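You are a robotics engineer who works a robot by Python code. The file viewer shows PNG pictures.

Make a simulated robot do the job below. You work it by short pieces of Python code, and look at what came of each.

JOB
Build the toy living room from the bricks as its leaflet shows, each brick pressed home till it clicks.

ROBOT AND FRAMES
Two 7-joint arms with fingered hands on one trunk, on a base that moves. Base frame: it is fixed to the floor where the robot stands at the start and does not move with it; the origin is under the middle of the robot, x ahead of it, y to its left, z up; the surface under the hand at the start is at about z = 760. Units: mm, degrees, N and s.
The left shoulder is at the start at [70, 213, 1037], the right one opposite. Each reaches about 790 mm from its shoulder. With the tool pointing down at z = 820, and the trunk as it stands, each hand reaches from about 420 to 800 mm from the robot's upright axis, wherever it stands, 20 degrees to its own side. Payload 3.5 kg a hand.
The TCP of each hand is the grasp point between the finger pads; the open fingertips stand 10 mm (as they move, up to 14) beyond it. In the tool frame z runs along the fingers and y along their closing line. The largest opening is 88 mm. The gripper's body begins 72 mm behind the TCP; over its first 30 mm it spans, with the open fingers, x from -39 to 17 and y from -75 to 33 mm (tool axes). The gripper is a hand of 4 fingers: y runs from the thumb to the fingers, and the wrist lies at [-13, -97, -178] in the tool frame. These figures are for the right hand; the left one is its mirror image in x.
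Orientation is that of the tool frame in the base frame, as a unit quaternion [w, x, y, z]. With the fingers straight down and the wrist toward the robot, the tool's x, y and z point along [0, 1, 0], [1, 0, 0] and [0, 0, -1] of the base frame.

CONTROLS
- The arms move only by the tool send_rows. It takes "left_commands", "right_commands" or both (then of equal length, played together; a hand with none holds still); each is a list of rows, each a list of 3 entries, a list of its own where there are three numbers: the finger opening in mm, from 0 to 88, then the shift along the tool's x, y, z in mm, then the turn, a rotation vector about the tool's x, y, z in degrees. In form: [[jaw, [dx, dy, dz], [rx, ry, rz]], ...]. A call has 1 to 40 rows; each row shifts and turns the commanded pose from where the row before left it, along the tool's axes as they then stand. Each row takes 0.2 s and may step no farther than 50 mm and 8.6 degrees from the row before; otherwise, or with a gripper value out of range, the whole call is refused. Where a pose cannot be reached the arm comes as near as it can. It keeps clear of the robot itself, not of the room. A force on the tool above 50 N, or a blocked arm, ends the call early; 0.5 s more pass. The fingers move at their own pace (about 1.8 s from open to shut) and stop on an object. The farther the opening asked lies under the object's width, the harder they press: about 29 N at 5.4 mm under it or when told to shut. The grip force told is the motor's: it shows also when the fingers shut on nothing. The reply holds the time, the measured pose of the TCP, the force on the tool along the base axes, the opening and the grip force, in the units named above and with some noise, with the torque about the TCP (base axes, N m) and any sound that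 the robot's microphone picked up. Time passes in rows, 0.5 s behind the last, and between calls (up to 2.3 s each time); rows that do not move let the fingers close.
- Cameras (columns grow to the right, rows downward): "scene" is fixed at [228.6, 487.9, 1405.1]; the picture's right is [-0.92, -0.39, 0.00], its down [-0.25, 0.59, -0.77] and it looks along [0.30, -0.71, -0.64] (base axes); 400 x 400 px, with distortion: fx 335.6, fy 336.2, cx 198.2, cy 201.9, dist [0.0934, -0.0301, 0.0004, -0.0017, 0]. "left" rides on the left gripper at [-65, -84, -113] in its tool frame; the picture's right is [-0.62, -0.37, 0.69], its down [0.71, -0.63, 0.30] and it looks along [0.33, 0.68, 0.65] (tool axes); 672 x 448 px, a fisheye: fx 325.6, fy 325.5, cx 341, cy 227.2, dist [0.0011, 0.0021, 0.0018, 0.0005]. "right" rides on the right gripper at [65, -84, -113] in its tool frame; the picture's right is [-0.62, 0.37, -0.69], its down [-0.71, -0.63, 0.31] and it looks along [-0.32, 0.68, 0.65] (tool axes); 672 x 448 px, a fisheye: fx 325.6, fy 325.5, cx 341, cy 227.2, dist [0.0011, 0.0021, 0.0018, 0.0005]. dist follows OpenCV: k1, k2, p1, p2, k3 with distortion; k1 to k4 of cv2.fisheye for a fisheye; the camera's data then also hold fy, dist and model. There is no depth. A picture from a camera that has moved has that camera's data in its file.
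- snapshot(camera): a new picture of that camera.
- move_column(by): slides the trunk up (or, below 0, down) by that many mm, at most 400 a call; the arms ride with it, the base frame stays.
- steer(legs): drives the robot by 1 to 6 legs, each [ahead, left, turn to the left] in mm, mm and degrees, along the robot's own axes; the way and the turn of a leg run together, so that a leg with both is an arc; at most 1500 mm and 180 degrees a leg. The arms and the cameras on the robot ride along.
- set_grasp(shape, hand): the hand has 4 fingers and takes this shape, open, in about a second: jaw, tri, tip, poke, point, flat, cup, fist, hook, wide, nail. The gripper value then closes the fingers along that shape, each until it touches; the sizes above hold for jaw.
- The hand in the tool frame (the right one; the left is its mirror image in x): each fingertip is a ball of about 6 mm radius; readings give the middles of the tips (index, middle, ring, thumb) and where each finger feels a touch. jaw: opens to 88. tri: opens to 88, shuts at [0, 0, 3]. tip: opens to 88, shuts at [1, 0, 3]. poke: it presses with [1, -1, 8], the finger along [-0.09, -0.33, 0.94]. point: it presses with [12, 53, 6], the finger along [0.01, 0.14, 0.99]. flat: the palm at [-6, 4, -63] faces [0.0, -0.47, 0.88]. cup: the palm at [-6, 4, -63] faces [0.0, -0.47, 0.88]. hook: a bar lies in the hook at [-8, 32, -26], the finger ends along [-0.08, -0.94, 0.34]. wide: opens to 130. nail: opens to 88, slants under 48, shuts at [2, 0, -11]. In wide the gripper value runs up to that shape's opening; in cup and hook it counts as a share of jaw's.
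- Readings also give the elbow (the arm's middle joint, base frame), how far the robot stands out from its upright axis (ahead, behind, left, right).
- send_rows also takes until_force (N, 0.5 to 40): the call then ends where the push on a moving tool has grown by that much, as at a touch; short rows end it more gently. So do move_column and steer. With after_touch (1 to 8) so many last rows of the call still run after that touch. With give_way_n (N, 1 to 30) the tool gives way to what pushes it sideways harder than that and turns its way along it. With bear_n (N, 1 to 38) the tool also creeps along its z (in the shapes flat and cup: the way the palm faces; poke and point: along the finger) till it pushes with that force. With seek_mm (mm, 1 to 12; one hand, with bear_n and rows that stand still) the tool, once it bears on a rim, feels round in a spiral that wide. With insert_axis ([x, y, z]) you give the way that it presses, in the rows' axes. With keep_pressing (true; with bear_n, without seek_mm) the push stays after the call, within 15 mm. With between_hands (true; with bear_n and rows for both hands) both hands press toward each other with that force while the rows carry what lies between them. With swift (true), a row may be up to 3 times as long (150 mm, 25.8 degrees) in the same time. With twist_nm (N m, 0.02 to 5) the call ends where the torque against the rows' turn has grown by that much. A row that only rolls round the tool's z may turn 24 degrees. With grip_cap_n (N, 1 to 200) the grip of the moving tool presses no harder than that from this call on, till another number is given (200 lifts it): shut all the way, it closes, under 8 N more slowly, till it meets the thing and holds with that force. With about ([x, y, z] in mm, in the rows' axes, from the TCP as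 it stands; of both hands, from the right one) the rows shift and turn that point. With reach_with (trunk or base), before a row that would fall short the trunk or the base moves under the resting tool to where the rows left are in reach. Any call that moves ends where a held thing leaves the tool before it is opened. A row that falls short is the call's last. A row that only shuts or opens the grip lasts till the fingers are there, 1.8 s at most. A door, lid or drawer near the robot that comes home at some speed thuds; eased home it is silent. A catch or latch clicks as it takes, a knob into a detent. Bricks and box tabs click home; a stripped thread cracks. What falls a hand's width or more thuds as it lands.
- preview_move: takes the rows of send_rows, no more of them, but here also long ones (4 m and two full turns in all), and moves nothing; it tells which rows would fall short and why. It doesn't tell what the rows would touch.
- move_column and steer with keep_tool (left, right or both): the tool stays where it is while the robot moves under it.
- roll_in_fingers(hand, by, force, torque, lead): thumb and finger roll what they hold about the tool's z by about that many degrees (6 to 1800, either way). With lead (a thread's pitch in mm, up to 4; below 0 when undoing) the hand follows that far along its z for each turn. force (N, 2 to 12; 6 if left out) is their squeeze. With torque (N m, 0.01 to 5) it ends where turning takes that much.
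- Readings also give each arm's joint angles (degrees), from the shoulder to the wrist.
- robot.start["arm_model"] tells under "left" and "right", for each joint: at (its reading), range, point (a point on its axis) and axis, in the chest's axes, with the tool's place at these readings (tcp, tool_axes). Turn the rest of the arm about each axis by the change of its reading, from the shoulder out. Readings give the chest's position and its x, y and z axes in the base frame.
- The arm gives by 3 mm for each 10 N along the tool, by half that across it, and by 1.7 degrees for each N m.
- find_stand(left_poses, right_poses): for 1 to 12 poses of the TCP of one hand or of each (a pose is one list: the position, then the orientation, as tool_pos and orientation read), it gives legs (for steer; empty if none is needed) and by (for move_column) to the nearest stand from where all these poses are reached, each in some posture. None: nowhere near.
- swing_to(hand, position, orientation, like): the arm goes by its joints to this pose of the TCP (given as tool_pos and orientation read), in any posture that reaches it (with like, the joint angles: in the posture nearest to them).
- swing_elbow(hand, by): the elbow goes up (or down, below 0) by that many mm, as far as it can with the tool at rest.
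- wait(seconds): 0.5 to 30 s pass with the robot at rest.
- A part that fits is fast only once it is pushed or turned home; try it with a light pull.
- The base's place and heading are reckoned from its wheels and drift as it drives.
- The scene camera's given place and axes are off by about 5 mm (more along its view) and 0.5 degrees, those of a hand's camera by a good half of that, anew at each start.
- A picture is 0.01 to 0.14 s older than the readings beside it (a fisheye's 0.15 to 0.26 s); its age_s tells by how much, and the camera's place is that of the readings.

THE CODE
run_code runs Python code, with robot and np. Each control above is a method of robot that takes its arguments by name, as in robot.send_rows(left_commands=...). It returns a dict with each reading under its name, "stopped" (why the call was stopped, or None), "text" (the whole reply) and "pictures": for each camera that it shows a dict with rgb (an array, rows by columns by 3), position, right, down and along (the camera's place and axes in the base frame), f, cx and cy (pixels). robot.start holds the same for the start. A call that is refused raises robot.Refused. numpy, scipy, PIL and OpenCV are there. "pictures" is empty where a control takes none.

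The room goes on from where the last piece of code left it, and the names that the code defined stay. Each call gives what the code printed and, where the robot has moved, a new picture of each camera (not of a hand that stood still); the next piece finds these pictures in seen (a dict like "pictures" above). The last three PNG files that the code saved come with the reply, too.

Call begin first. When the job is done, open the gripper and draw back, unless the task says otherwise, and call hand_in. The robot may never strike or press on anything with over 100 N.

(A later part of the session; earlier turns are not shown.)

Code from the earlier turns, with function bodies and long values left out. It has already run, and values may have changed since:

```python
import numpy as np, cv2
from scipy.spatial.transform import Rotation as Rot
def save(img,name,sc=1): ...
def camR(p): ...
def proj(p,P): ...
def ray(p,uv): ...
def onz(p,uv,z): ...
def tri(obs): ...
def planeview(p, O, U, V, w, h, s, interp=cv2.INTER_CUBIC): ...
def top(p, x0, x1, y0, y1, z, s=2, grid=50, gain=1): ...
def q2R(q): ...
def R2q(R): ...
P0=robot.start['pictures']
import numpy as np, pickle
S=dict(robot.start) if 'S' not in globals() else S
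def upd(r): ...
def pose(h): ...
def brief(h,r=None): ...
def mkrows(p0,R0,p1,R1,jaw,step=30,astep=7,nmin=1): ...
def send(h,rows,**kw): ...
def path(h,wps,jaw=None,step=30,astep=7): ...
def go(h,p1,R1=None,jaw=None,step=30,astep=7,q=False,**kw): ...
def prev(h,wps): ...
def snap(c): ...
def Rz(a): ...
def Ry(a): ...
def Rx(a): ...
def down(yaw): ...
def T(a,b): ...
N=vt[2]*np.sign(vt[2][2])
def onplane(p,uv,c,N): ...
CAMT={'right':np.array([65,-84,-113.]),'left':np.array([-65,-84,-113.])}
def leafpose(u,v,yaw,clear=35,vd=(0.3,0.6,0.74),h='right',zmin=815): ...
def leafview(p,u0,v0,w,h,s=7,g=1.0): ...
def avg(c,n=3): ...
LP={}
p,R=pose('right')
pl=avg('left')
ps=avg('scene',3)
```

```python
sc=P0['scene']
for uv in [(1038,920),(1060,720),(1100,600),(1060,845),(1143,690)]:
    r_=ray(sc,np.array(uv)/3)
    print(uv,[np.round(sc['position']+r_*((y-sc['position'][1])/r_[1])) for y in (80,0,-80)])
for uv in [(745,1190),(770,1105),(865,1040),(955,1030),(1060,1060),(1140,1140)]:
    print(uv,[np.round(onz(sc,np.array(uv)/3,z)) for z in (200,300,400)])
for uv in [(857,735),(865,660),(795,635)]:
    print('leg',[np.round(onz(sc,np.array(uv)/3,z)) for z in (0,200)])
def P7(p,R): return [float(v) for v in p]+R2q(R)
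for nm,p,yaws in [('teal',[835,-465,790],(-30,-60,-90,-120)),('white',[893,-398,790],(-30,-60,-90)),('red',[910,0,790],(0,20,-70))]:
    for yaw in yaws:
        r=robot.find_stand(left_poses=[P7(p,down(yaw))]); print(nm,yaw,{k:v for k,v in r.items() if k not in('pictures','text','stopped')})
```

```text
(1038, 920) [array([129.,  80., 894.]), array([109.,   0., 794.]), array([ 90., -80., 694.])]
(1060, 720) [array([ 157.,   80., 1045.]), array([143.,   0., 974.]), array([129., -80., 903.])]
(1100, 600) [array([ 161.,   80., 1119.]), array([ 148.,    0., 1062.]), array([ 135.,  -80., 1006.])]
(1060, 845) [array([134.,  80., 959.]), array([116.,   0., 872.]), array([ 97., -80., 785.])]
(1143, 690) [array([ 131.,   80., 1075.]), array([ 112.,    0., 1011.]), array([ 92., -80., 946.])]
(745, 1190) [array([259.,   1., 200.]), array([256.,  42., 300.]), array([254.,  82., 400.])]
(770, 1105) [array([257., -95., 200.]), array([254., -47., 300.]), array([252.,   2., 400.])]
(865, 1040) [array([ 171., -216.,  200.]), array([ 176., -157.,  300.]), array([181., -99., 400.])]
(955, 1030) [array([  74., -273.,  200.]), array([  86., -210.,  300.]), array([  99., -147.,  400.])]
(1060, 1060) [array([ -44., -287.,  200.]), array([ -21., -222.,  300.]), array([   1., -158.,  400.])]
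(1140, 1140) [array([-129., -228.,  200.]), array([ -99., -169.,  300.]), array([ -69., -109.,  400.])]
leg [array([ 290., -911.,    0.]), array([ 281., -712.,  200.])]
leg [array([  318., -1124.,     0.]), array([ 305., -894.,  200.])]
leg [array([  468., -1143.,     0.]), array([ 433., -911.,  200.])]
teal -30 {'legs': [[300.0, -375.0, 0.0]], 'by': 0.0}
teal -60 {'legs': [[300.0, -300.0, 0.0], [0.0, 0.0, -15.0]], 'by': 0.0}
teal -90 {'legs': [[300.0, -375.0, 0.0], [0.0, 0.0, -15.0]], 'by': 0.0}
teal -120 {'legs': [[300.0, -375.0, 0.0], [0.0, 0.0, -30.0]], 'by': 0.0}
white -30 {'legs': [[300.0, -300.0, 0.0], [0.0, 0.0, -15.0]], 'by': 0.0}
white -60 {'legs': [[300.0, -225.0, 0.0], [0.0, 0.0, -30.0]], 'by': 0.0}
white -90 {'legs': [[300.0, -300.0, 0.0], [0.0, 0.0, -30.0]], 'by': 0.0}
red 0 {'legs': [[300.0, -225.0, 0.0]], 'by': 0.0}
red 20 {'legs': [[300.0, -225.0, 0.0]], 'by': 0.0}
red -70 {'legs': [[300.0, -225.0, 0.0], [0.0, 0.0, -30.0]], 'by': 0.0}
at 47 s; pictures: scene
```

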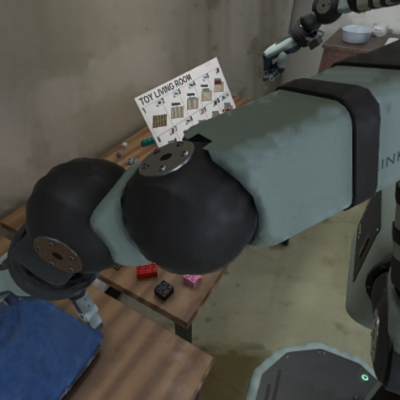

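```python
lib3=r'''
from scipy.optimize import least_squares
AM=robot.start['arm_model']
def chestT():
    return np.array(S['chest position'],float), np.array(S['chest axes'],float).T
def stand(x,y,hd,z=1036):
    return np.array([x,y,z],float),Rz(hd)
def _rod(a,t):
    K=np.array([[0,-a[2],a[1]],[a[2],0,-a[0]],[-a[1],a[0],0]]);return np.eye(3)+np.sin(t)*K+(1-np.cos(t))*K@K
def fk(h,q,C=None):
    m=AM[h]; c,Rc=C or chestT(); R=Rc.copy(); t=c.copy(); pts=[];ax=[]
    for i in range(7):
        a=np.array(m['axis'][i]);a=a/np.linalg.norm(a);p=np.array(m['point'][i])
        pts.append(R@p+t); ax.append(R@a)
        Ri=_rod(a,np.radians(q[i]-m['at'][i])); t=t+R@(p-Ri@p); R=R@Ri
    return R@np.array(m['tcp'])+t, R@np.array(m['tool_axes']).T, np.array(pts), np.array(ax)
def ik(h,p,R,q0=None,C=None,w=0.02,marg=3):
    rg=np.array(AM[h]['range']); lo=rg[:,0]+marg; hi=rg[:,1]-marg
    q0=np.clip(np.array(S[h+'_joint angles'] if q0 is None else q0,float),lo+.1,hi-.1)
    def f(q):
        a,B,_,_=fk(h,q,C)
        return np.r_[a-p,np.degrees(Rot.from_matrix(B@R.T).as_rotvec())*3,w*(q-q0)]
    def J(q):
        a,B,pts,ax=fk(h,q,C)
        return np.vstack([np.cross(ax,a-pts).T*np.pi/180,ax.T*3,w*np.eye(7)])
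    s=least_squares(f,q0,jac=J,bounds=(lo,hi),max_nfev=60)
    return s.x,np.linalg.norm(s.fun[:6])
'''
open('lib3.py','w').write(lib3); exec(lib3)
for h in('left','right'):
    a,B,pts,_=fk(h,S[h+'_joint angles']); print(a,pose(h)[0],np.degrees(Rot.from_matrix(B@pose(h)[1].T).as_rotvec())); print(pts, S[h+'_elbow'])
    print((pts-a)@B)
Robs=np.array([[0,0,1],[1,0,0],[0,1,0.]]).T
print(prev('right',[([450,-130,980],Robs)]))
print(prev('left',[([450,50,1030],down(0))]))
```

```text
[ 444.97  352.54 1081.79] [ 446.5  349.9 1081.3] [ 0.01 -0.2   0.01]
[[  69.1   146.5  1036.76]
 [  69.1   213.9  1036.76]
 [  84.37  201.9  1123.04]
 [ 139.39  195.14 1324.18]
 [ 280.01  364.52 1285.3 ]
 [ 347.27  367.38 1258.97]
 [ 380.61  366.8  1215.2 ]] [139.6, 193.7, 1324.8]
[[-207.68 -374.95   45.18]
 [-140.28 -375.32   44.54]
 [-153.03 -359.56  -41.55]
 [-161.43 -303.51 -242.35]
 [   9.1  -164.01 -204.43]
 [  12.58  -96.9  -177.79]
 [  12.61  -63.78 -133.86]]
[ 396.2  -418.8  1061.77] [ 400.1 -420.2 1060.9] [-0.11 -0.2   0.07]
[[  69.1  -144.3  1036.99]
 [  69.1  -211.8  1037.1 ]
 [  84.66 -208.86 1124.21]
 [ 135.19 -227.05 1325.7 ]
 [ 232.71 -419.16 1266.63]
 [ 298.66 -431.04 1239.27]
 [ 331.86 -431.16 1195.46]] [140.0, -227.9, 1326.2]
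[[ 272.57 -328.78   23.9 ]
 [ 205.07 -328.39   23.73]
 [ 208.18 -312.55  -63.32]
 [ 190.48 -261.21 -264.66]
 [  -1.11 -162.77 -205.43]
 [ -12.64  -96.85 -177.85]
 [ -12.61  -63.81 -133.93]]
every row is in reach
right fingertips at the last pose, as now bent (base frame): [[443.0, -177.0, 983.0], [442.0, -177.0, 970.0], [440.0, -182.0, 957.0], [463.0, -145.0, 995.0]]
left hand would fall short: row 2, 3, 4, 5, 6, 7 (row 2: the arm would meet the robot's body; short by 19.0 mm and 0.0 degrees; another posture of the arm reaches the last pose; with reach_with the robot looks for a place from which the rows are in reach)
left fingertips at the last pose, as now bent (base frame): [[501.0, 46.0, 1025.0], [502.0, 60.0, 1024.0], [501.0, 74.0, 1028.0], [402.0, 50.0, 1027.0]]
at 47 s; pictures: scene
```

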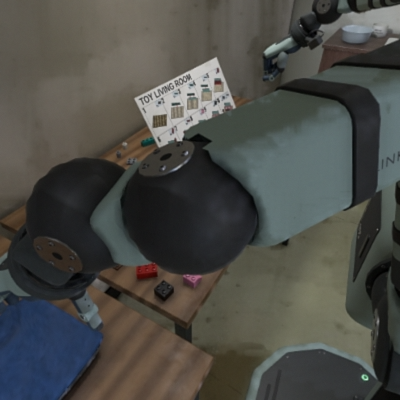

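```python
go('left',[550,250,1050],down(0),q=True)
r=upd(robot.swing_elbow(hand='left',by=-80)); print(S['left_elbow'],S['left_joint angles'])
go('left',[520,30,1000],down(0)); print(S['left_elbow'])
print(prev('right',[([470,-110,930],Robs)]))
```

```text
[224.9, 385.3, 1223.0] [144.0, 40.1, 59.8, 90.3, 71.3, -12.9, -40.6]
left t 53.5 pos [520.   26.3 999.9] F [-0.4, 0.8, 0.4] M [0.01, -0.01, 0.0] w 87.7 g 0.1 stop None
   | left joints allow a turn about the tool's z of: [150.0, -40.0]
   err [ 0.  -3.7 -0.1] [ 0.2 -0.1 -0.1] J [138.9, 10.3, 67.2, 95.0, 68.7, -9.8, -6.1]
[272.4, 239.1, 1254.1]
every row is in reach
right fingertips at the last pose, as now bent (base frame): [[465.0, -156.0, 933.0], [464.0, -156.0, 920.0], [462.0, -161.0, 908.0], [485.0, -124.0, 945.0]]
at 53 s; pictures: scene, left
```

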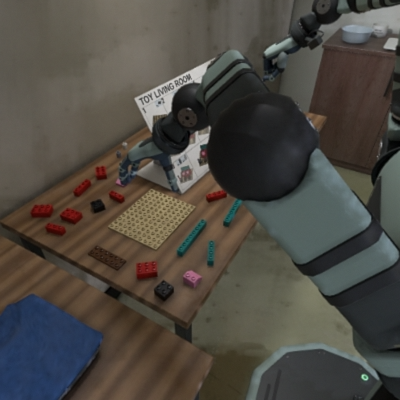

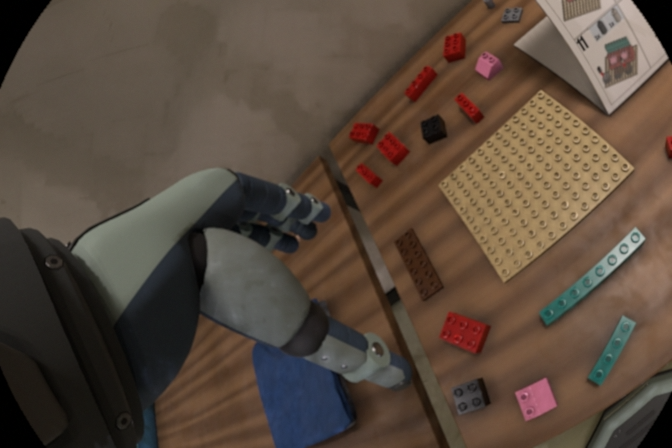

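```python
go('left',[540,40,1000],down(-25),q=True)
pL,RL=pose('left')
Rr=Rx(-15)@Robs; cam=pL-RL[:,0]*210+[0,0,20]; pr=cam-Rr@CAMT['right']; print(pr)
wp=[([450,-300,1000],Rx(-50)@Robs),(pr+[0,-80,0],Rr),(pr,Rr)]
print(prev('right',wp))
r=send('right',path('right',wp)); brief('right',r)
upd(robot.set_grasp(shape='tip',hand='left'))
def sideview(p,h='left',s=5):
    pL,RL=pose(h)
    im=planeview(p,pL+RL@[0,70,-110],-RL[:,1],RL[:,2],140,130,s)
    im=(255*(im/255.)**0.7).astype(np.uint8)
    for y in range(-60,61,10):
        for z in range(-100,21,10): cv2.drawMarker(im,(int((70-y)*s),int((z+110)*s)),(255,255,0) if y and z else (255,0,0),0,4,1)
    return im
ims=[]
for j in (48,16):
    send('left',[[j,[0,0,0],[0,0,0]]]); print(j,S['left_grip_width'],S['left_fingertips'])
    ims.append(sideview(avg('right',2)))
save(np.hstack(ims),'a.png')
```

```text
[535.41 -57.24 927.2 ]
every row is in reach
right fingertips at the last pose, as now bent (base frame): [[529.0, -101.0, 942.0], [528.0, -105.0, 930.0], [526.0, -113.0, 919.0], [549.0, -67.0, 946.0]]
right t 58.6 pos [532.5 -57.  924.7] F [0.2, 0.2, -0.3] M [0.01, -0.02, -0.02] w 80.7 g 0.1 stop None
   | right joints allow a turn about the tool's z of: [250.0, -100.0]
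48 47.0 [[-0.9, 30.0, 3.8], [6.6, -3.2, -40.7], [21.5, -6.0, -45.7], [0.4, -31.5, 3.1]]
16 16.7 [[-0.8, 10.5, 1.8], [7.3, -2.4, -39.7], [20.9, -6.7, -46.3], [0.5, -11.9, 2.4]]
at 63 s; pictures: scene, right, left, a.png
```

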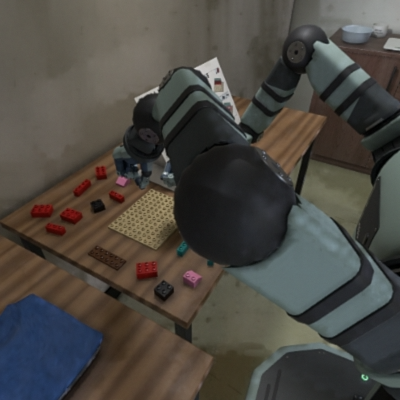

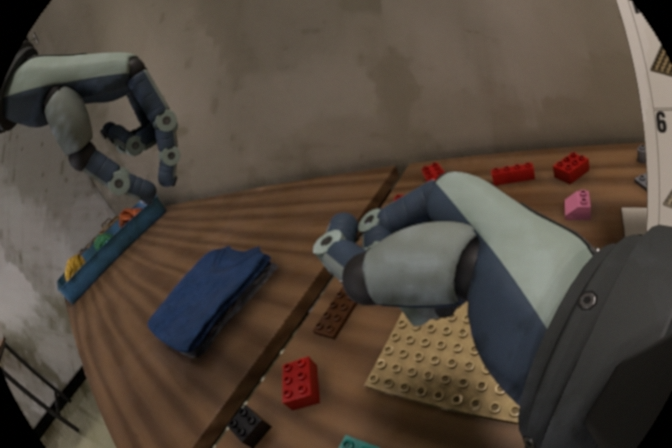

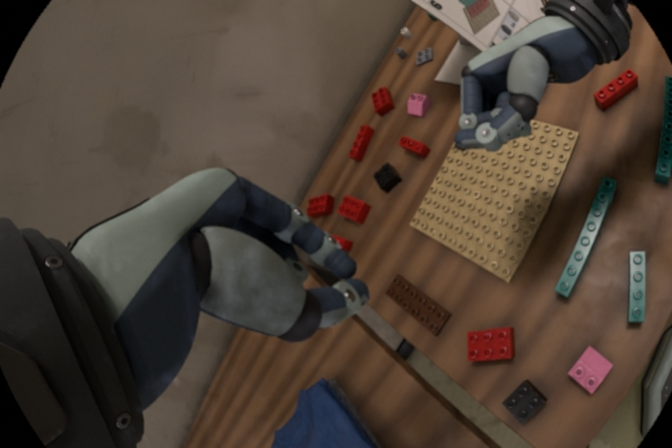

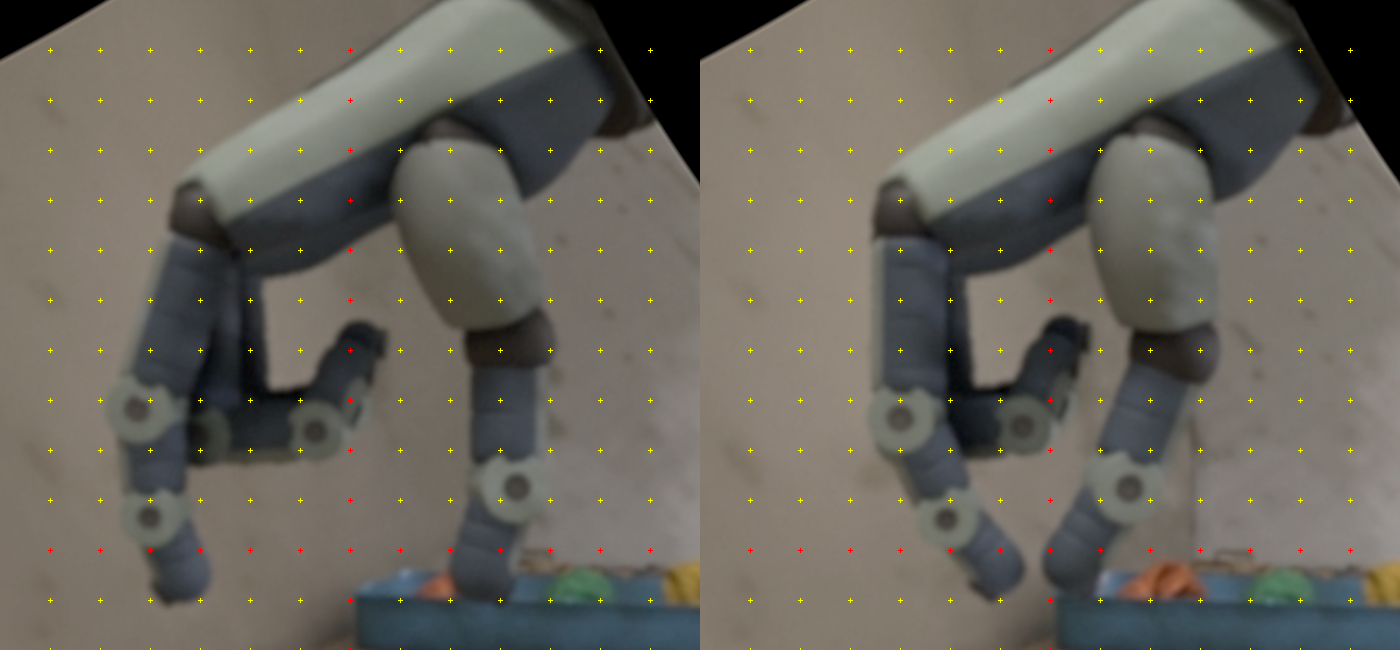

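```python
print(S['left_grip_width'],S['left_fingertips'])
def jawto(h,j,n=3,**kw):
    return send(h,[[j,[0,0,0],[0,0,0]]]*n,**kw)
def sideview(p,h='left',s=4):
    pL,RL=pose(h)
    im=planeview(p,pL+RL@[0,60,-70],-RL[:,1],RL[:,2],115,90,s)
    im=(255*(im/255.)**0.7).astype(np.uint8)
    for y in range(-60,61,10):
        for z in range(-70,21,10): cv2.drawMarker(im,(int((60-y)*s),int((z+70)*s)),(255,255,0) if y and z else (255,0,0),0,4,1)
    for t in S[h+'_fingertips']: cv2.circle(im,(int((60-t[1])*s),int((t[2]+70)*s)),6*s,(0,255,0),1)
    return im
rows_=[]
for shp in('tip','jaw','nail','tri'):
    upd(robot.set_grasp(shape=shp,hand='left')); ims=[]
    for j in (48,32,16):
        jawto('left',j,5); im=sideview(avg('right',2)); print(shp,j,S['left_grip_width'],S['left_fingertips'])
        cv2.putText(im,f'{shp} {j}',(5,20),0,0.7,(255,255,255),2); ims.append(im)
    rows_.append(np.hstack(ims))
save(np.vstack(rows_),'a.png')
```

```text
16.7 [[-0.8, 10.5, 1.8], [7.3, -2.4, -39.7], [20.9, -6.7, -46.3], [0.5, -11.9, 2.4]]
tip 48 47.1 [[0.5, 29.6, 3.0], [7.4, -2.4, -40.4], [21.2, -5.8, -46.1], [-0.5, -30.7, 3.6]]
tip 32 31.7 [[-0.6, 21.8, 2.9], [7.4, -2.4, -40.4], [21.2, -5.8, -46.1], [0.2, -21.7, 3.1]]
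tip 16 13.5 [[-0.3, 14.1, 3.2], [6.8, -2.8, -39.0], [21.2, -5.8, -46.1], [0.2, -13.6, 3.0]]
jaw 48 46.7 [[-5.0, 30.3, 2.8], [8.0, 30.1, 3.1], [23.0, 29.3, 0.7], [0.1, -30.3, 1.4]]
jaw 32 32.2 [[-4.8, 22.1, 3.5], [9.6, 21.9, 2.8], [22.9, 23.5, -0.5], [0.2, -23.0, 2.3]]
jaw 16 15.7 [[-5.0, 14.1, 4.0], [8.9, 14.4, 3.2], [22.4, 14.9, -0.1], [-0.3, -15.5, 1.7]]
nail 48 48.7 [[-0.1, 30.1, -11.3], [8.0, -2.3, -39.0], [21.0, -5.9, -45.2], [-0.7, -30.2, -10.7]]
nail 32 33.2 [[0.0, 22.5, -11.3], [8.0, -2.3, -39.0], [21.0, -5.9, -45.2], [-1.0, -23.5, -11.2]]
nail 16 16.0 [[-2.2, 13.8, -10.1], [6.8, -3.4, -40.1], [21.0, -5.9, -45.2], [-1.8, -14.8, -12.0]]
tri 48 47.4 [[-7.4, 30.6, 2.5], [6.3, 29.5, 2.7], [21.0, -5.9, -45.2], [-0.4, -29.4, 3.6]]
tri 32 31.0 [[-6.9, 21.9, 3.3], [7.2, 21.8, 3.0], [21.0, -5.9, -45.2], [0.3, -22.6, 2.4]]
tri 16 15.5 [[-6.9, 14.2, 3.3], [6.7, 13.6, 2.7], [22.0, -6.5, -46.9], [-0.3, -13.8, 1.8]]
at 90 s; pictures: scene, a.png
```

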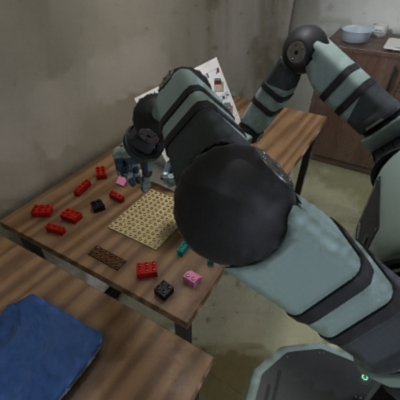

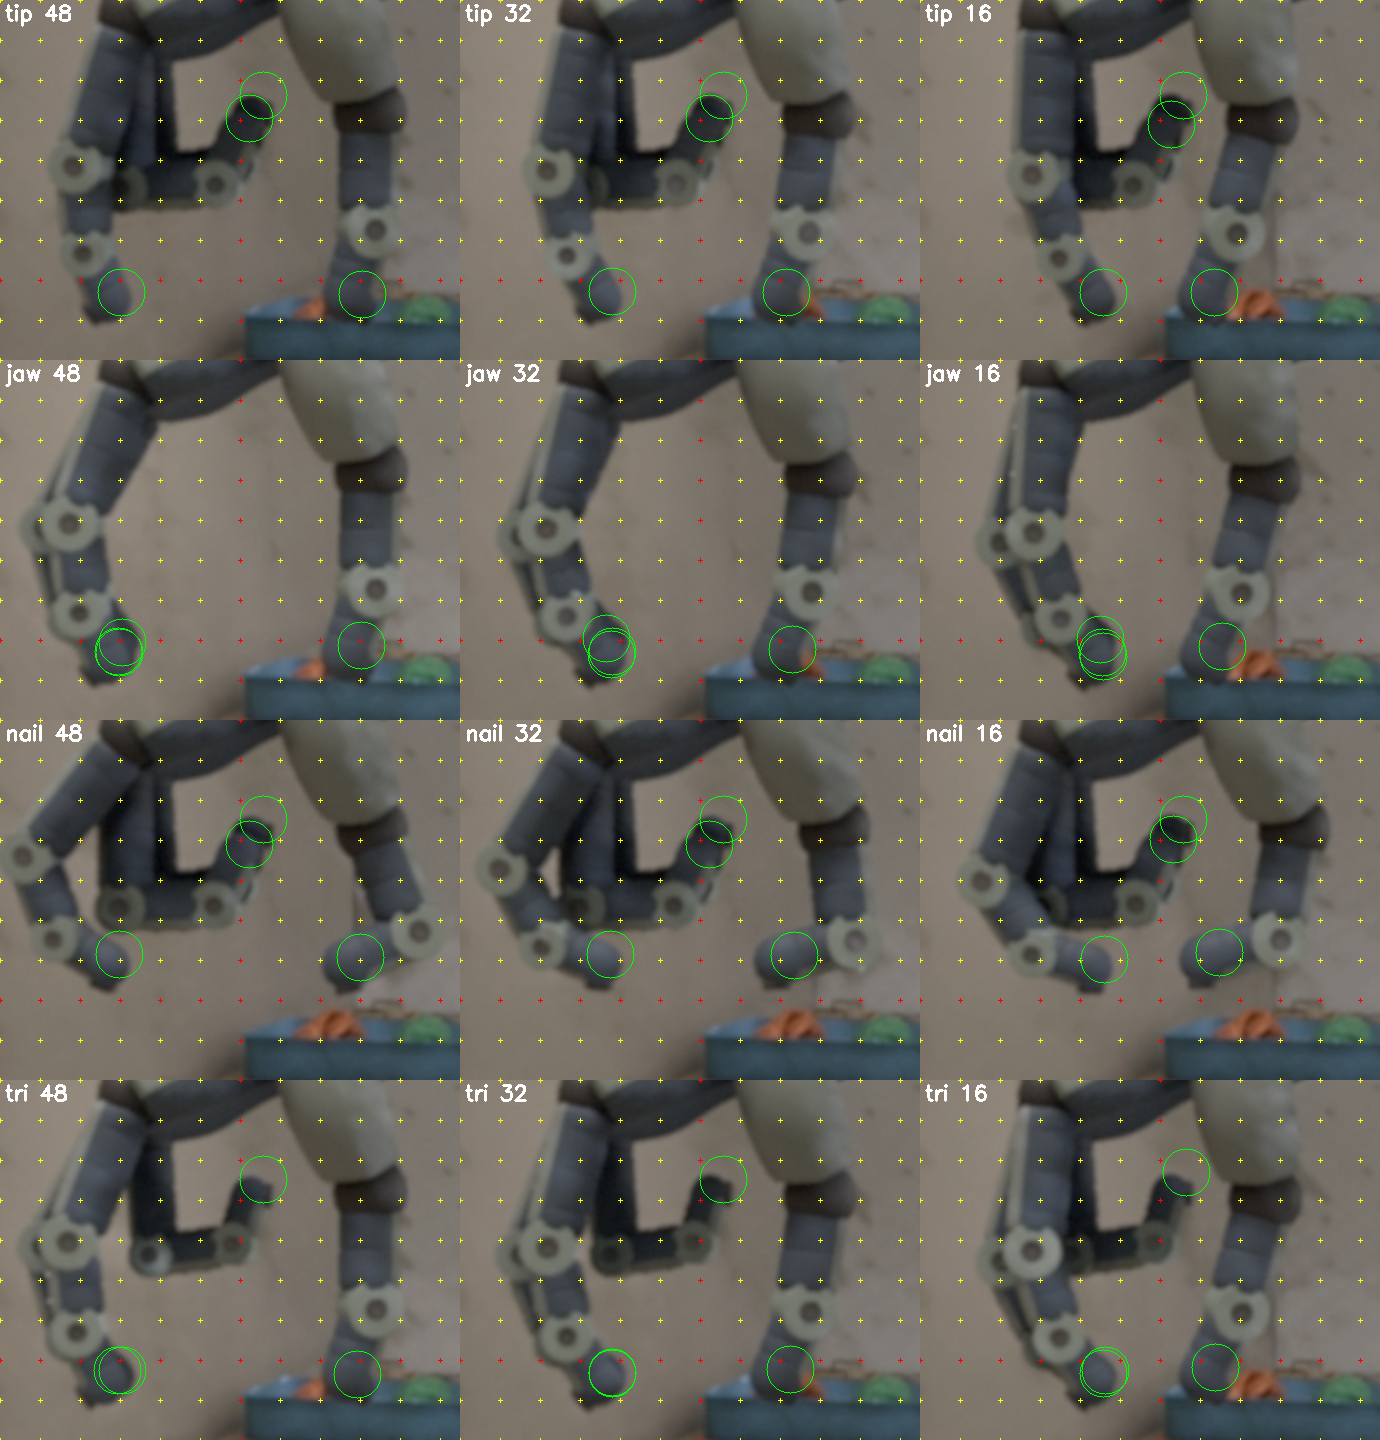

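```python
p,R=pose('right')
wp=[(p+[-40,-120,20],R),([430,-380,980],Rx(-45)@Robs)]
r=send('right',path('right',wp)); brief('right',r)
go('left',[600,0,850],down(-7),jaw=40)
pc=avg('left',3)
save(pc['rgb'],'a.png',2.2)
```

```text
right t 93.5 pos [ 429.5 -378.9  979.7] F [0.1, 0.6, -0.6] M [0.0, 0.03, -0.01] w 80.7 g 0.0 stop None
   | right joints allow a turn about the tool's z of: [160.0, -50.0]
left t 95.3 pos [599.    0.2 849.5] F [0.1, -0.9, -0.9] M [-0.02, 0.01, -0.01] w 38.7 g 0.1 stop None
   | left joints allow a turn about the tool's z of: [100.0, -40.0]
   err [-1.   0.2 -0.5] [0.  0.3 0. ] J [116.6, 3.9, 57.8, 79.9, 51.8, 3.4, -18.4]
at 95 s; pictures: scene, right, left, a.png
```

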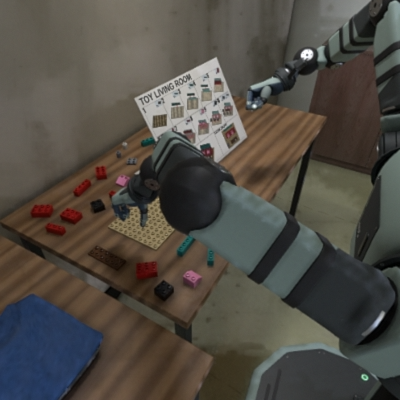

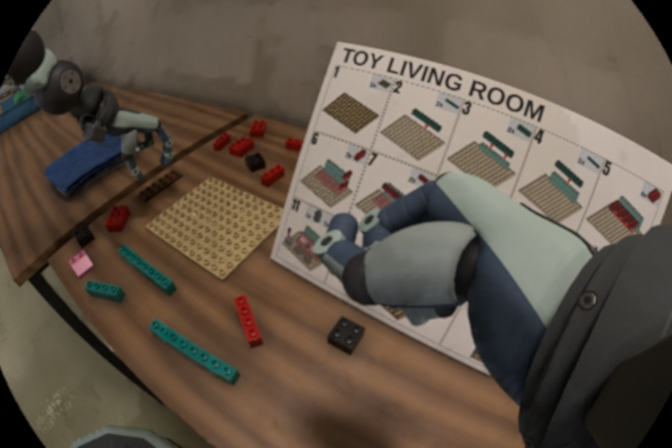

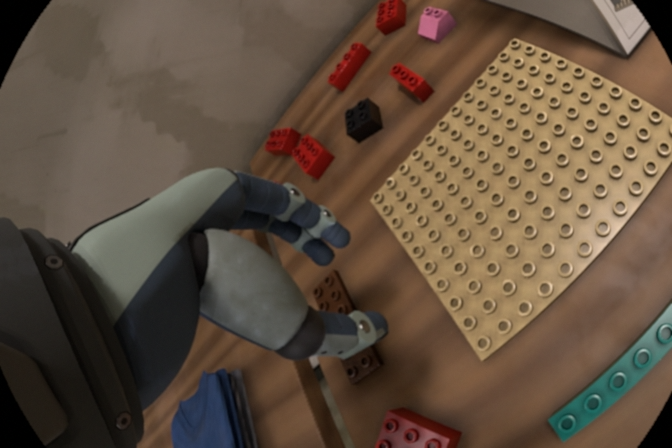

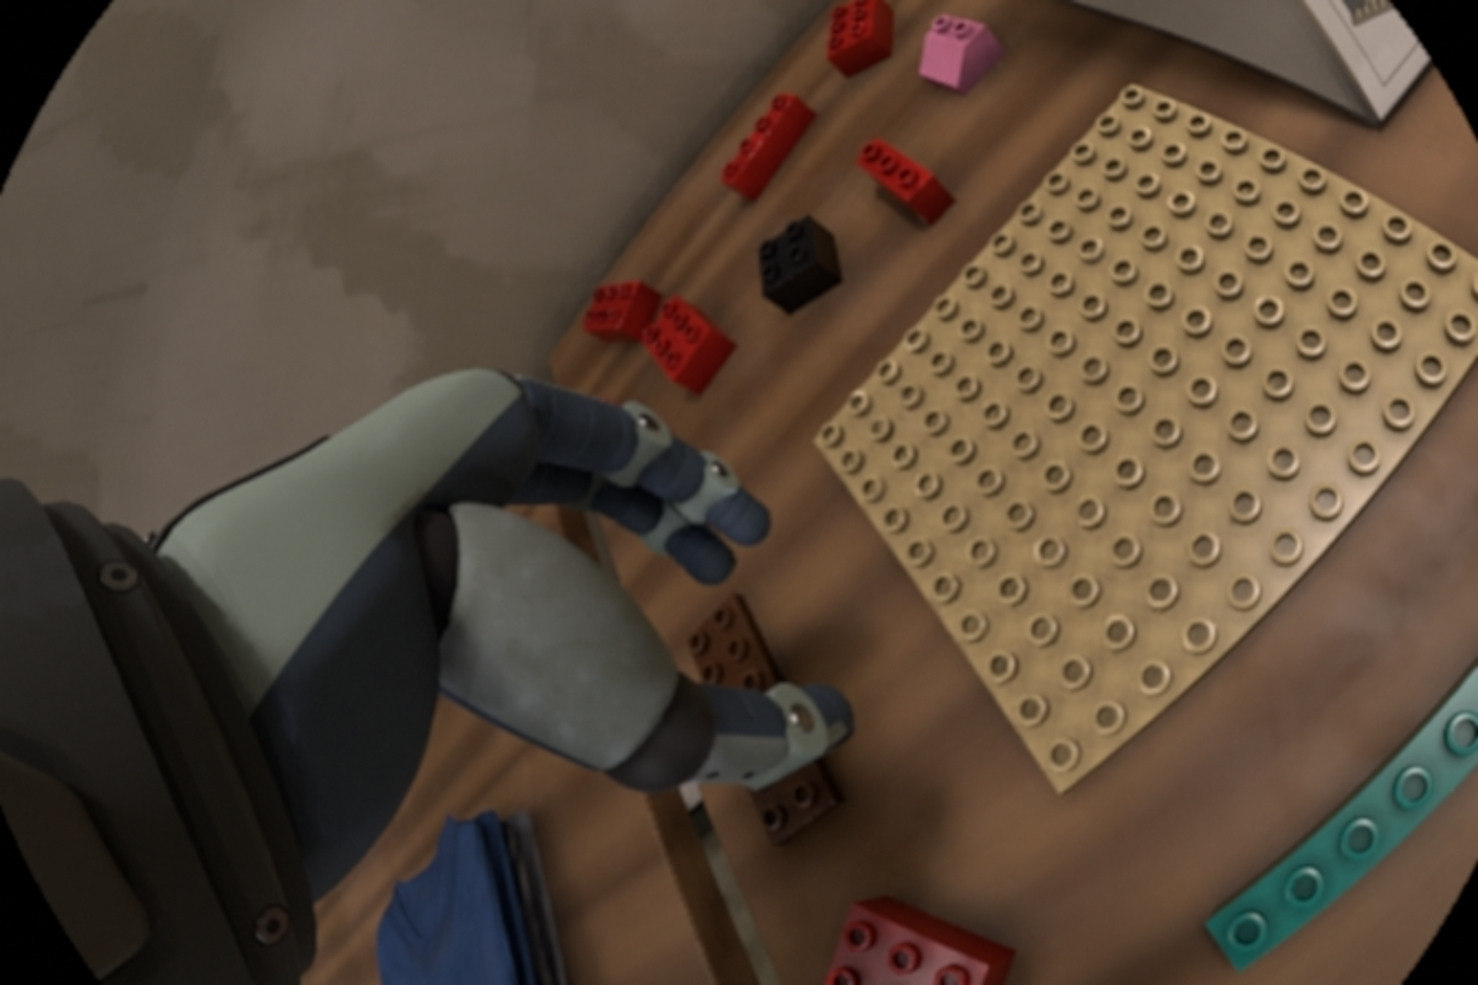

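```python
save(top(pc,510,730,-230,15,768,5,grid=0,gain=1.1),'a.png')
```

```text
at 95 s; pictures: a.png
```

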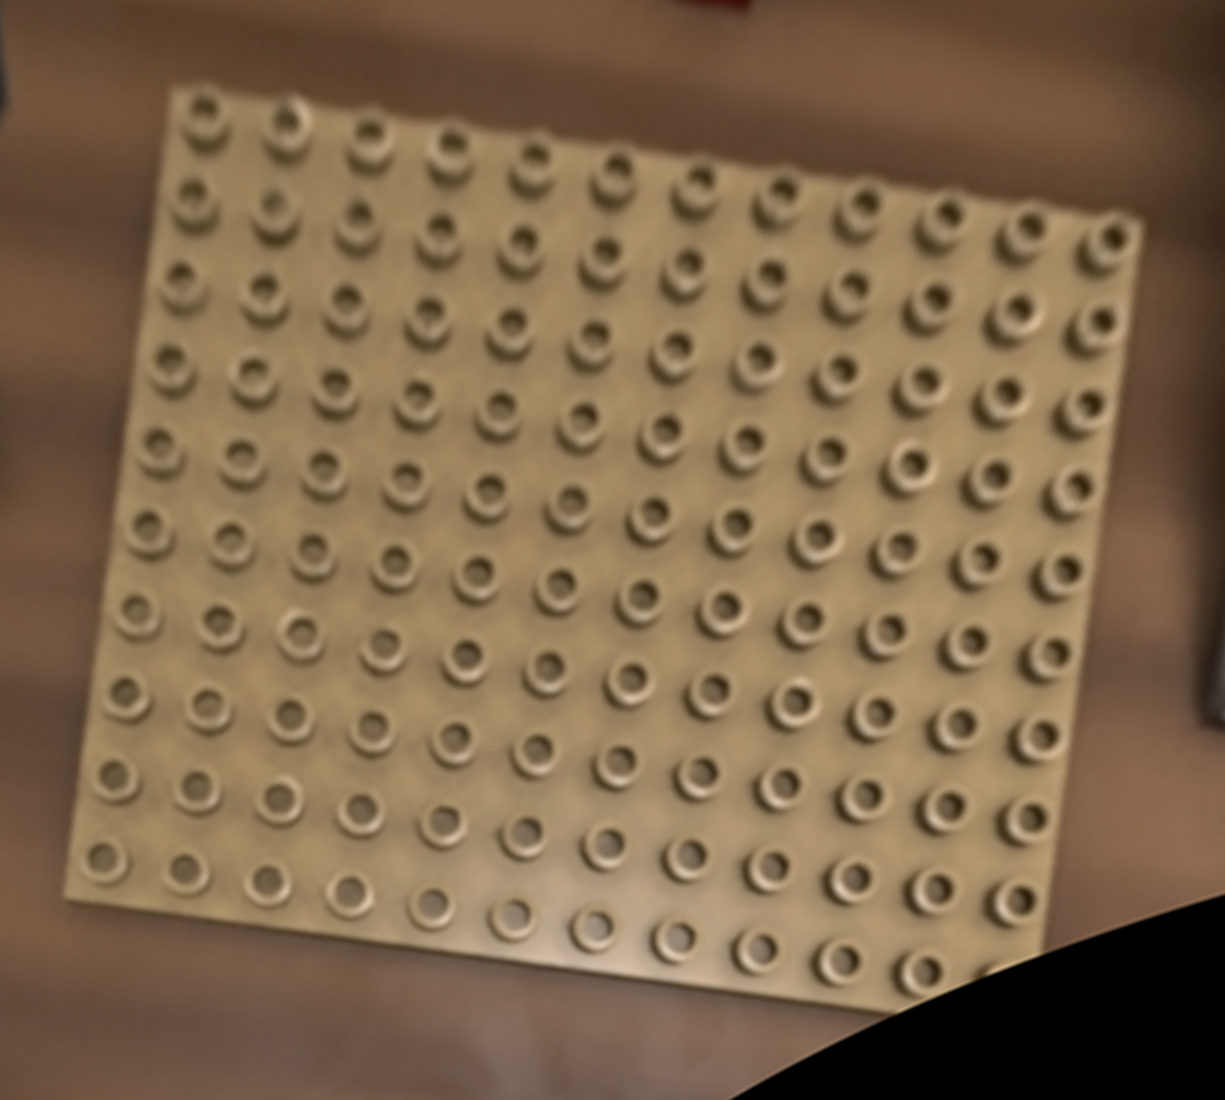

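```python
CAL={'left':[pc],'right':[]}
views=[([620,-40,830],down(-7)),([560,-30,840],down(20)),([640,20,850],down(-40)),([620,-20,860],down(-75)),([580,-10,900],down(-55)@Rx(-15)),
       ([560,0,880],down(-7)@Ry(20)),([560,-60,860],down(-7)@Ry(-20)),([620,-50,860],down(-7)@Rx(-20)),([560,0,950],down(-7))]
for p,R in views:
    t=prev('left',[(p,R)])
    if 'every row' not in t: print(p,t[:200]); continue
    r=go('left',p,R,q=True); print(p,r['stopped'],pose('left')[0]-p,S['left_joint angles'])
    robot.wait(seconds=0.5)
    CAL['left'].append(avg('left',3))
save(np.vstack([np.hstack([cv2.resize(q['rgb'],(448,299)) for q in (CAL['left']+CAL['left'])[i:i+3]]) for i in (1,4,7)]),'a.png')
```

```text
[620, -40, 830] None [-0.8  0.5  1.4] [111.9, -5.6, 56.0, 66.4, 50.5, 0.7, -19.9]
[560, -30, 840] None [ 1.1 -0.8 -1.1] [113.6, -10.8, 63.3, 72.5, 75.1, 5.1, 12.7]
[640, 20, 850] None [ 0.1  0.7 -0.2] [113.2, 10.2, 51.7, 67.6, 29.6, -17.4, -57.2]
[620, -20, 860] None [-0.6 -0.1 -0.1] [110.4, 3.9, 47.2, 54.1, 16.0, -44.4, -78.6]
[580, -10, 900] None [-0.7  2.6  1.3] [117.7, 25.5, 57.6, 92.2, 17.7, -8.1, -65.5]
[560, 0, 880] None [-1.5 -1.6 -0.2] [124.2, -10.3, 56.7, 80.5, 68.7, 0.6, -15.6]
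[560, -60, 860] None [2.6 0.1 0.9] [112.7, 11.8, 66.3, 91.3, 43.3, 10.1, -8.7]
[620, -50, 860] None [-0.7  0.3 -2.5] [114.6, -1.9, 57.0, 84.6, 48.4, 29.0, -10.6]
[560, 0, 950] None [ 0.9  1.1 -0.6] [128.3, 7.8, 66.6, 86.8, 62.5, -3.6, -15.9]
at 115 s; pictures: scene, left, a.png
```

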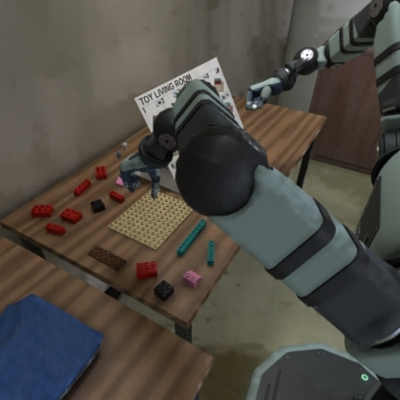

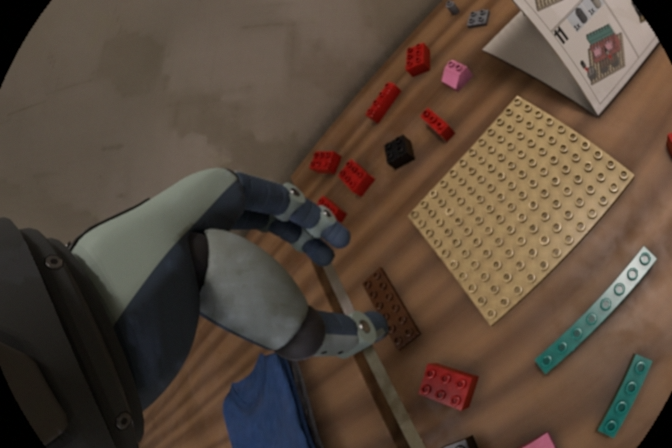

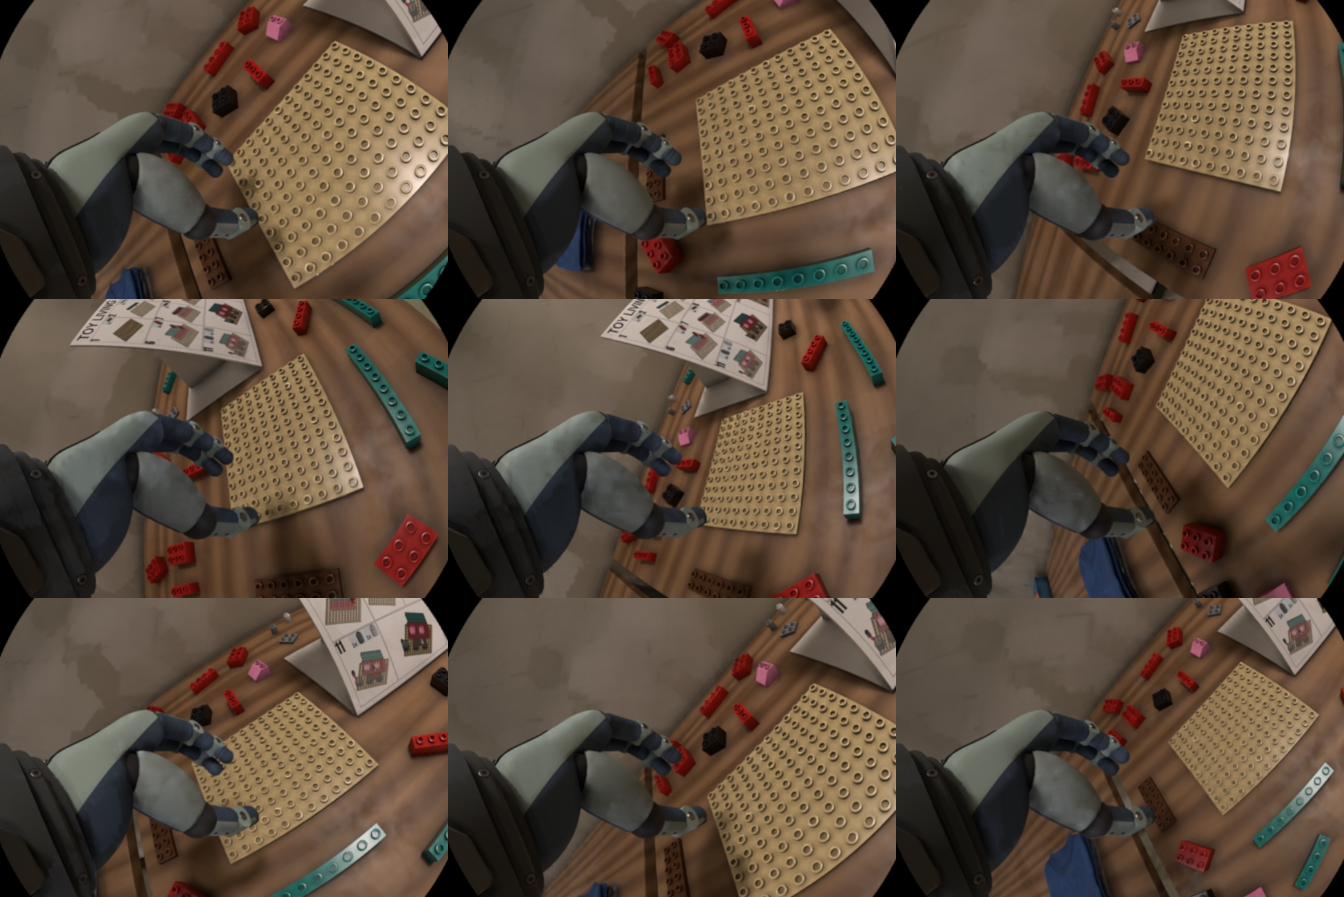

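```python
lib4=r'''
PITCH=16.0 if 'PITCH' not in globals() else PITCH
def plateT(v): return np.array(v[:3],float), Rz(v[3])
def gridpt(c,r,z=0):
    # plate frame: origin plate centre at stud-top height; x to the back, y to the left
    return np.array([(4.5-r)*PITCH,(5.5-c)*PITCH,z],float)
_s=4
_g=np.arange(-22,23)/_s; _r=np.hypot(*np.meshgrid(_g,_g))
TPL=np.where(_r<2.9,-1.0,np.where(_r<4.5,0.7,0.0)).astype(np.float32); TPL=cv2.GaussianBlur(TPL,(0,0),2.0)
TMASK=(_r<4.3).astype(np.float32)
def findstud(p,X,R=np.eye(3),rad=4,gray=None):
    if gray is None: gray=p['rgb'].astype(np.float32).mean(2)
    n=22+int(rad*_s); g=np.arange(-n,n+1)/_s; a,b=np.meshgrid(g,g)
    uv=proj(p,X+a[...,None]*R[:,0]+b[...,None]*R[:,1]).astype(np.float32)
    c=uv[n,n]
    if not(8<c[0]<gray.shape[1]-8 and 8<c[1]<gray.shape[0]-8) or np.hypot(c[0]-p['cx'],c[1]-p['cy'])>345: return None
    im=cv2.remap(gray,uv[...,0],uv[...,1],cv2.INTER_CUBIC)
    m=np.nan_to_num(cv2.matchTemplate(im,TPL,cv2.TM_CCOEFF_NORMED,mask=TMASK),posinf=0,neginf=0)
    T0=(TPL-(TPL*TMASK).sum()/TMASK.sum())*TMASK
    m2=cv2.matchTemplate(im,T0,cv2.TM_CCORR)
    j,i=np.unravel_index((m2*np.clip(m,0,1)).argmax(),m.shape)
    if min(i,j)==0 or max(i,j)==m.shape[0]-1: return None
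    w=m2*np.clip(m,0,1)
    di=0.5*(w[j,i-1]-w[j,i+1])/(w[j,i-1]-2*w[j,i]+w[j,i+1]); dj=0.5*(w[j-1,i]-w[j+1,i])/(w[j-1,i]-2*w[j,i]+w[j+1,i])
    k=(m.shape[0]-1)/2
    Y=X+(i+di-k)/_s*R[:,0]+(j+dj-k)/_s*R[:,1]
    return proj(p,Y),float(m[j,i]),Y
def corr(p,e):
    # e: camera-frame correction [dx,dy,dz,rx,ry,rz(deg)]
    q=dict(p); R=camR(p).T; u,_,vt=np.linalg.svd(R); R=u@vt
    q['position']=p['position']+R@np.array(e[:3]); R2=R@Rot.from_rotvec(np.radians(e[3:6])).as_matrix()
    q['right'],q['down'],q['along']=R2.T; return q
def platestuds(p,v,rad=4,th=0.7,cells=None):
    t,R=plateT(v); out=[]; gray=p['rgb'].astype(np.float32).mean(2)
    for c,r in (cells or [(c,r) for c in range(12) for r in range(10)]):
        X=t+R@gridpt(c,r); f=findstud(p,X,R,rad,gray)
        if f and f[1]>th:
            u,w=f[0].round().astype(int); col=p['rgb'][max(w-4,0):w+5,max(u-4,0):u+5].reshape(-1,3).mean(0)
            if col[1]>col[2]*1.12 and col[1]>0.75*col[0] and col[0]>col[1]: out.append((c,r,f[0],f[1]))
    return out
'''
open('lib4.py','w').write(lib4); exec(lib4)
# initial plate from corner studs of pc
def tv(i,j): return np.array([730-j/5,15-i/5,768])
cs=[(0,0,(204,110)),(11,0,(1113,238)),(0,9,(104,858)),(11,8,(1018,901))]
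def f(v):
    t,R=plateT(v); return np.concatenate([proj(pc,t+R@gridpt(c,r))-proj(pc,tv(*ij)) for c,r,ij in cs])
s_=least_squares(f,[620,-105,772,-8]); PL=s_.x; print(PL,s_.fun)
E={'left':np.zeros(6),'right':np.zeros(6)}
def calib(h,rad,fitpitch=True):
    global PL,PITCH
    obs=[platestuds(corr(p,E[h]),PL,rad) for p in CAL[h]]
    print([len(o) for o in obs])
    def f(x):
        t,R=plateT(x[6:10]); out=[]
        for p,o in zip(CAL[h],obs):
            if not o: continue
            X=np.array([gridpt(c,r) for c,r,_,_ in o])*x[10]/PITCH@R.T+t
            out.append((proj(corr(p,x[:6]),X)-np.array([a[2] for a in o])).ravel())
        return np.concatenate(out+[[(x[10]-16)*(0.01 if fitpitch else 1e4)]])
    s=least_squares(f,np.r_[E[h],PL,PITCH],loss='soft_l1',f_scale=0.5)
    print(s.x.round(3).tolist(),'rms',np.sqrt(np.mean(s.fun**2)),np.median(abs(s.fun)))
    E[h]=s.x[:6];PL=s.x[6:10];PITCH=s.x[10]; return obs
obs=calib('left',6);obs=calib('left',4);obs=calib('left',2)
def fitplate(p,o,v0,free=(0,1,2,3)):
    G=np.array([gridpt(c,r) for c,r,_,_ in o]);U=np.array([a[2] for a in o]);free=list(free)
    def f(x):
        v=np.array(v0,float);v[free]=x;t,R=plateT(v);return (proj(p,G@R.T+t)-U).ravel()
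    s=least_squares(f,np.array(v0,float)[free],loss='soft_l1',f_scale=0.3);v=np.array(v0,float);v[free]=s.x
    return v,np.median(abs(s.fun))
for p,o in zip(CAL['left'],obs):
    v,e=fitplate(corr(p,E['left']),o,PL);print(v-PL,round(e,2))
```

```text
[ 615.92 -104.35  775.64   -7.88] [ 0.7   0.36  0.31  0.28 -0.64  0.16 -0.02 -0.72]
[119, 113, 116, 120, 111, 116, 111, 101, 112, 119]
[5.908, 2.363, -2.554, -0.008, 0.014, -0.291, 611.897, -107.221, 770.803, -7.65, 16.178] rms 0.5598220744964629 0.3433411478756341
[119, 113, 116, 120, 113, 115, 109, 101, 112, 119]
[5.914, 2.337, -2.573, -0.015, 0.016, -0.292, 611.887, -107.236, 770.799, -7.646, 16.179] rms 0.5390177671298185 0.33887555990702367
[119, 113, 116, 120, 113, 115, 109, 101, 112, 119]
[5.914, 2.337, -2.573, -0.015, 0.016, -0.292, 611.887, -107.236, 770.798, -7.646, 16.179] rms 0.5389836847652445 0.33929176722961074
[-0.33 -0.18  1.03  0.03] 0.09
[-0.12 -0.21  0.12  0.03] 0.08
[ 0.02  0.21 -0.38 -0.09] 0.15
[ 0.04 -0.09 -0.63 -0.02] 0.11
[ 0.7   0.19 -0.68  0.07] 0.1
[-0.45 -0.36  0.54 -0.03] 0.09
[ 0.38  0.02 -0.77 -0.05] 0.11
[-0.13  1.02 -0.49  0.08] 0.1
[-0.13  0.09  0.83  0.03] 0.1
[ 0.07 -0.58 -0.48 -0.05] 0.12
at 115 s; pictures: none, as the robot has not moved
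```

```python
h='left'
def fit6(p,o,v0):
    G=np.array([gridpt(c,r) for c,r,_,_ in o]);U=np.array([a[2] for a in o])
    def f(x):
        R=Rz(x[3])@Rx(x[4])@Ry(x[5]);return (proj(p,G@R.T+x[:3])-U).ravel()
    s=least_squares(f,np.r_[v0,0,0],loss='soft_l1',f_scale=0.3);return s.x,np.median(abs(s.fun))
for p,o in zip(CAL[h],obs):
    v,e=fit6(corr(p,E[h]),o,PL);print(v-np.r_[PL,0,0],round(e,3))
# intrinsics with free poses
def f(x):
    out=[]
    for i,(p,o) in enumerate(zip(CAL[h],obs)):
        q=dict(p);q['f']=p['f']*(1+x[0]);q['fy']=p['fy']*(1+x[0]);q['cx']=p['cx']+x[1];q['cy']=p['cy']+x[2]
        t,R=plateT(PL);X=np.array([gridpt(c,r) for c,r,_,_ in o])@R.T+t
        out.append((proj(corr(q,x[3+6*i:9+6*i]),X)-np.array([a[2] for a in o])).ravel())
    return np.concatenate(out)
s=least_squares(f,np.r_[0,0,0,np.tile(E[h],10)],loss='soft_l1',f_scale=0.3);print(s.x[:3].round(4).tolist(),np.median(abs(s.fun)));print(s.x[3:].reshape(-1,6))
# noise of readings
for i in range(6):
    p=snap('left');print(S['left_tool_pos'],S['left_orientation'],p['position'],p['right'].tolist(),p['along'].tolist())
```

```text
[-0.31 -0.22  0.96  0.09  0.19 -0.23] 0.063
[-0.11 -0.24  0.06  0.07  0.18 -0.15] 0.068
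[ 0.06  0.15 -0.44  0.03  0.42  0.06] 0.063
[-0.   -0.06 -0.55  0.05  0.18 -0.16] 0.069
[ 0.75  0.07 -0.83  0.07 -0.1  -0.12] 0.077
[-0.34 -0.47  0.4  -0.03 -0.06 -0.16] 0.088
[ 0.53 -0.01 -0.97  0.03  0.19 -0.27] 0.059
[-0.18  1.01 -0.38  0.15  0.25  0.04] 0.1
[-0.03  0.09  0.66  0.02 -0.03 -0.27] 0.059
[ 0.02 -0.61 -0.38  0.06  0.4  -0.07] 0.098
[-0.002, 2.4381, 0.3799] 0.07188829241482608
[[ 5.76  2.21 -0.74 -0.16  0.63 -0.18]
 [ 5.55  2.47 -1.65 -0.08  0.56 -0.27]
 [ 5.09  2.51 -1.95 -0.05  0.7  -0.41]
 [ 5.32  2.41 -2.11 -0.05  0.54 -0.29]
 [ 5.36  1.39 -2.73 -0.12  0.56 -0.21]
 [ 5.76  2.47 -1.45 -0.19  0.49 -0.28]
 [ 4.62  2.12 -2.48 -0.15  0.64 -0.14]
 [ 5.8   2.19 -2.02  0.09  0.6  -0.34]
 [ 6.57  1.88 -1.5  -0.23  0.5  -0.14]
 [ 4.59  3.53 -1.2   0.01  0.64 -0.41]]
[560.9, 1.1, 949.4] [0.0, 0.749, 0.663, -0.004] [ 468.3  -53.5 1064.4] [-0.4439, -0.5736, -0.6884] [0.7152, 0.2361, -0.6578]
[560.9, 1.1, 949.4] [0.0, 0.749, 0.663, -0.004] [ 468.3  -53.5 1064.4] [-0.4439, -0.5736, -0.6884] [0.7152, 0.2361, -0.6578]
[560.9, 1.1, 949.4] [0.0, 0.749, 0.663, -0.004] [ 468.3  -53.5 1064.4] [-0.4439, -0.5736, -0.6884] [0.7152, 0.2361, -0.6578]
[560.9, 1.1, 949.4] [0.0, 0.749, 0.663, -0.004] [ 468.3  -53.5 1064.4] [-0.4439, -0.5736, -0.6884] [0.7152, 0.2361, -0.6578]
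[560.9, 1.1, 949.4] [0.0, 0.749, 0.663, -0.004] [ 468.3  -53.5 1064.4] [-0.4439, -0.5736, -0.6884] [0.7152, 0.2361, -0.6578]
[560.9, 1.1, 949.4] [0.0, 0.749, 0.663, -0.004] [ 468.3  -53.5 1064.4] [-0.4439, -0.5736, -0.6884] [0.7152, 0.2361, -0.6578]
at 115 s; pictures: none, as the robot has not moved
```

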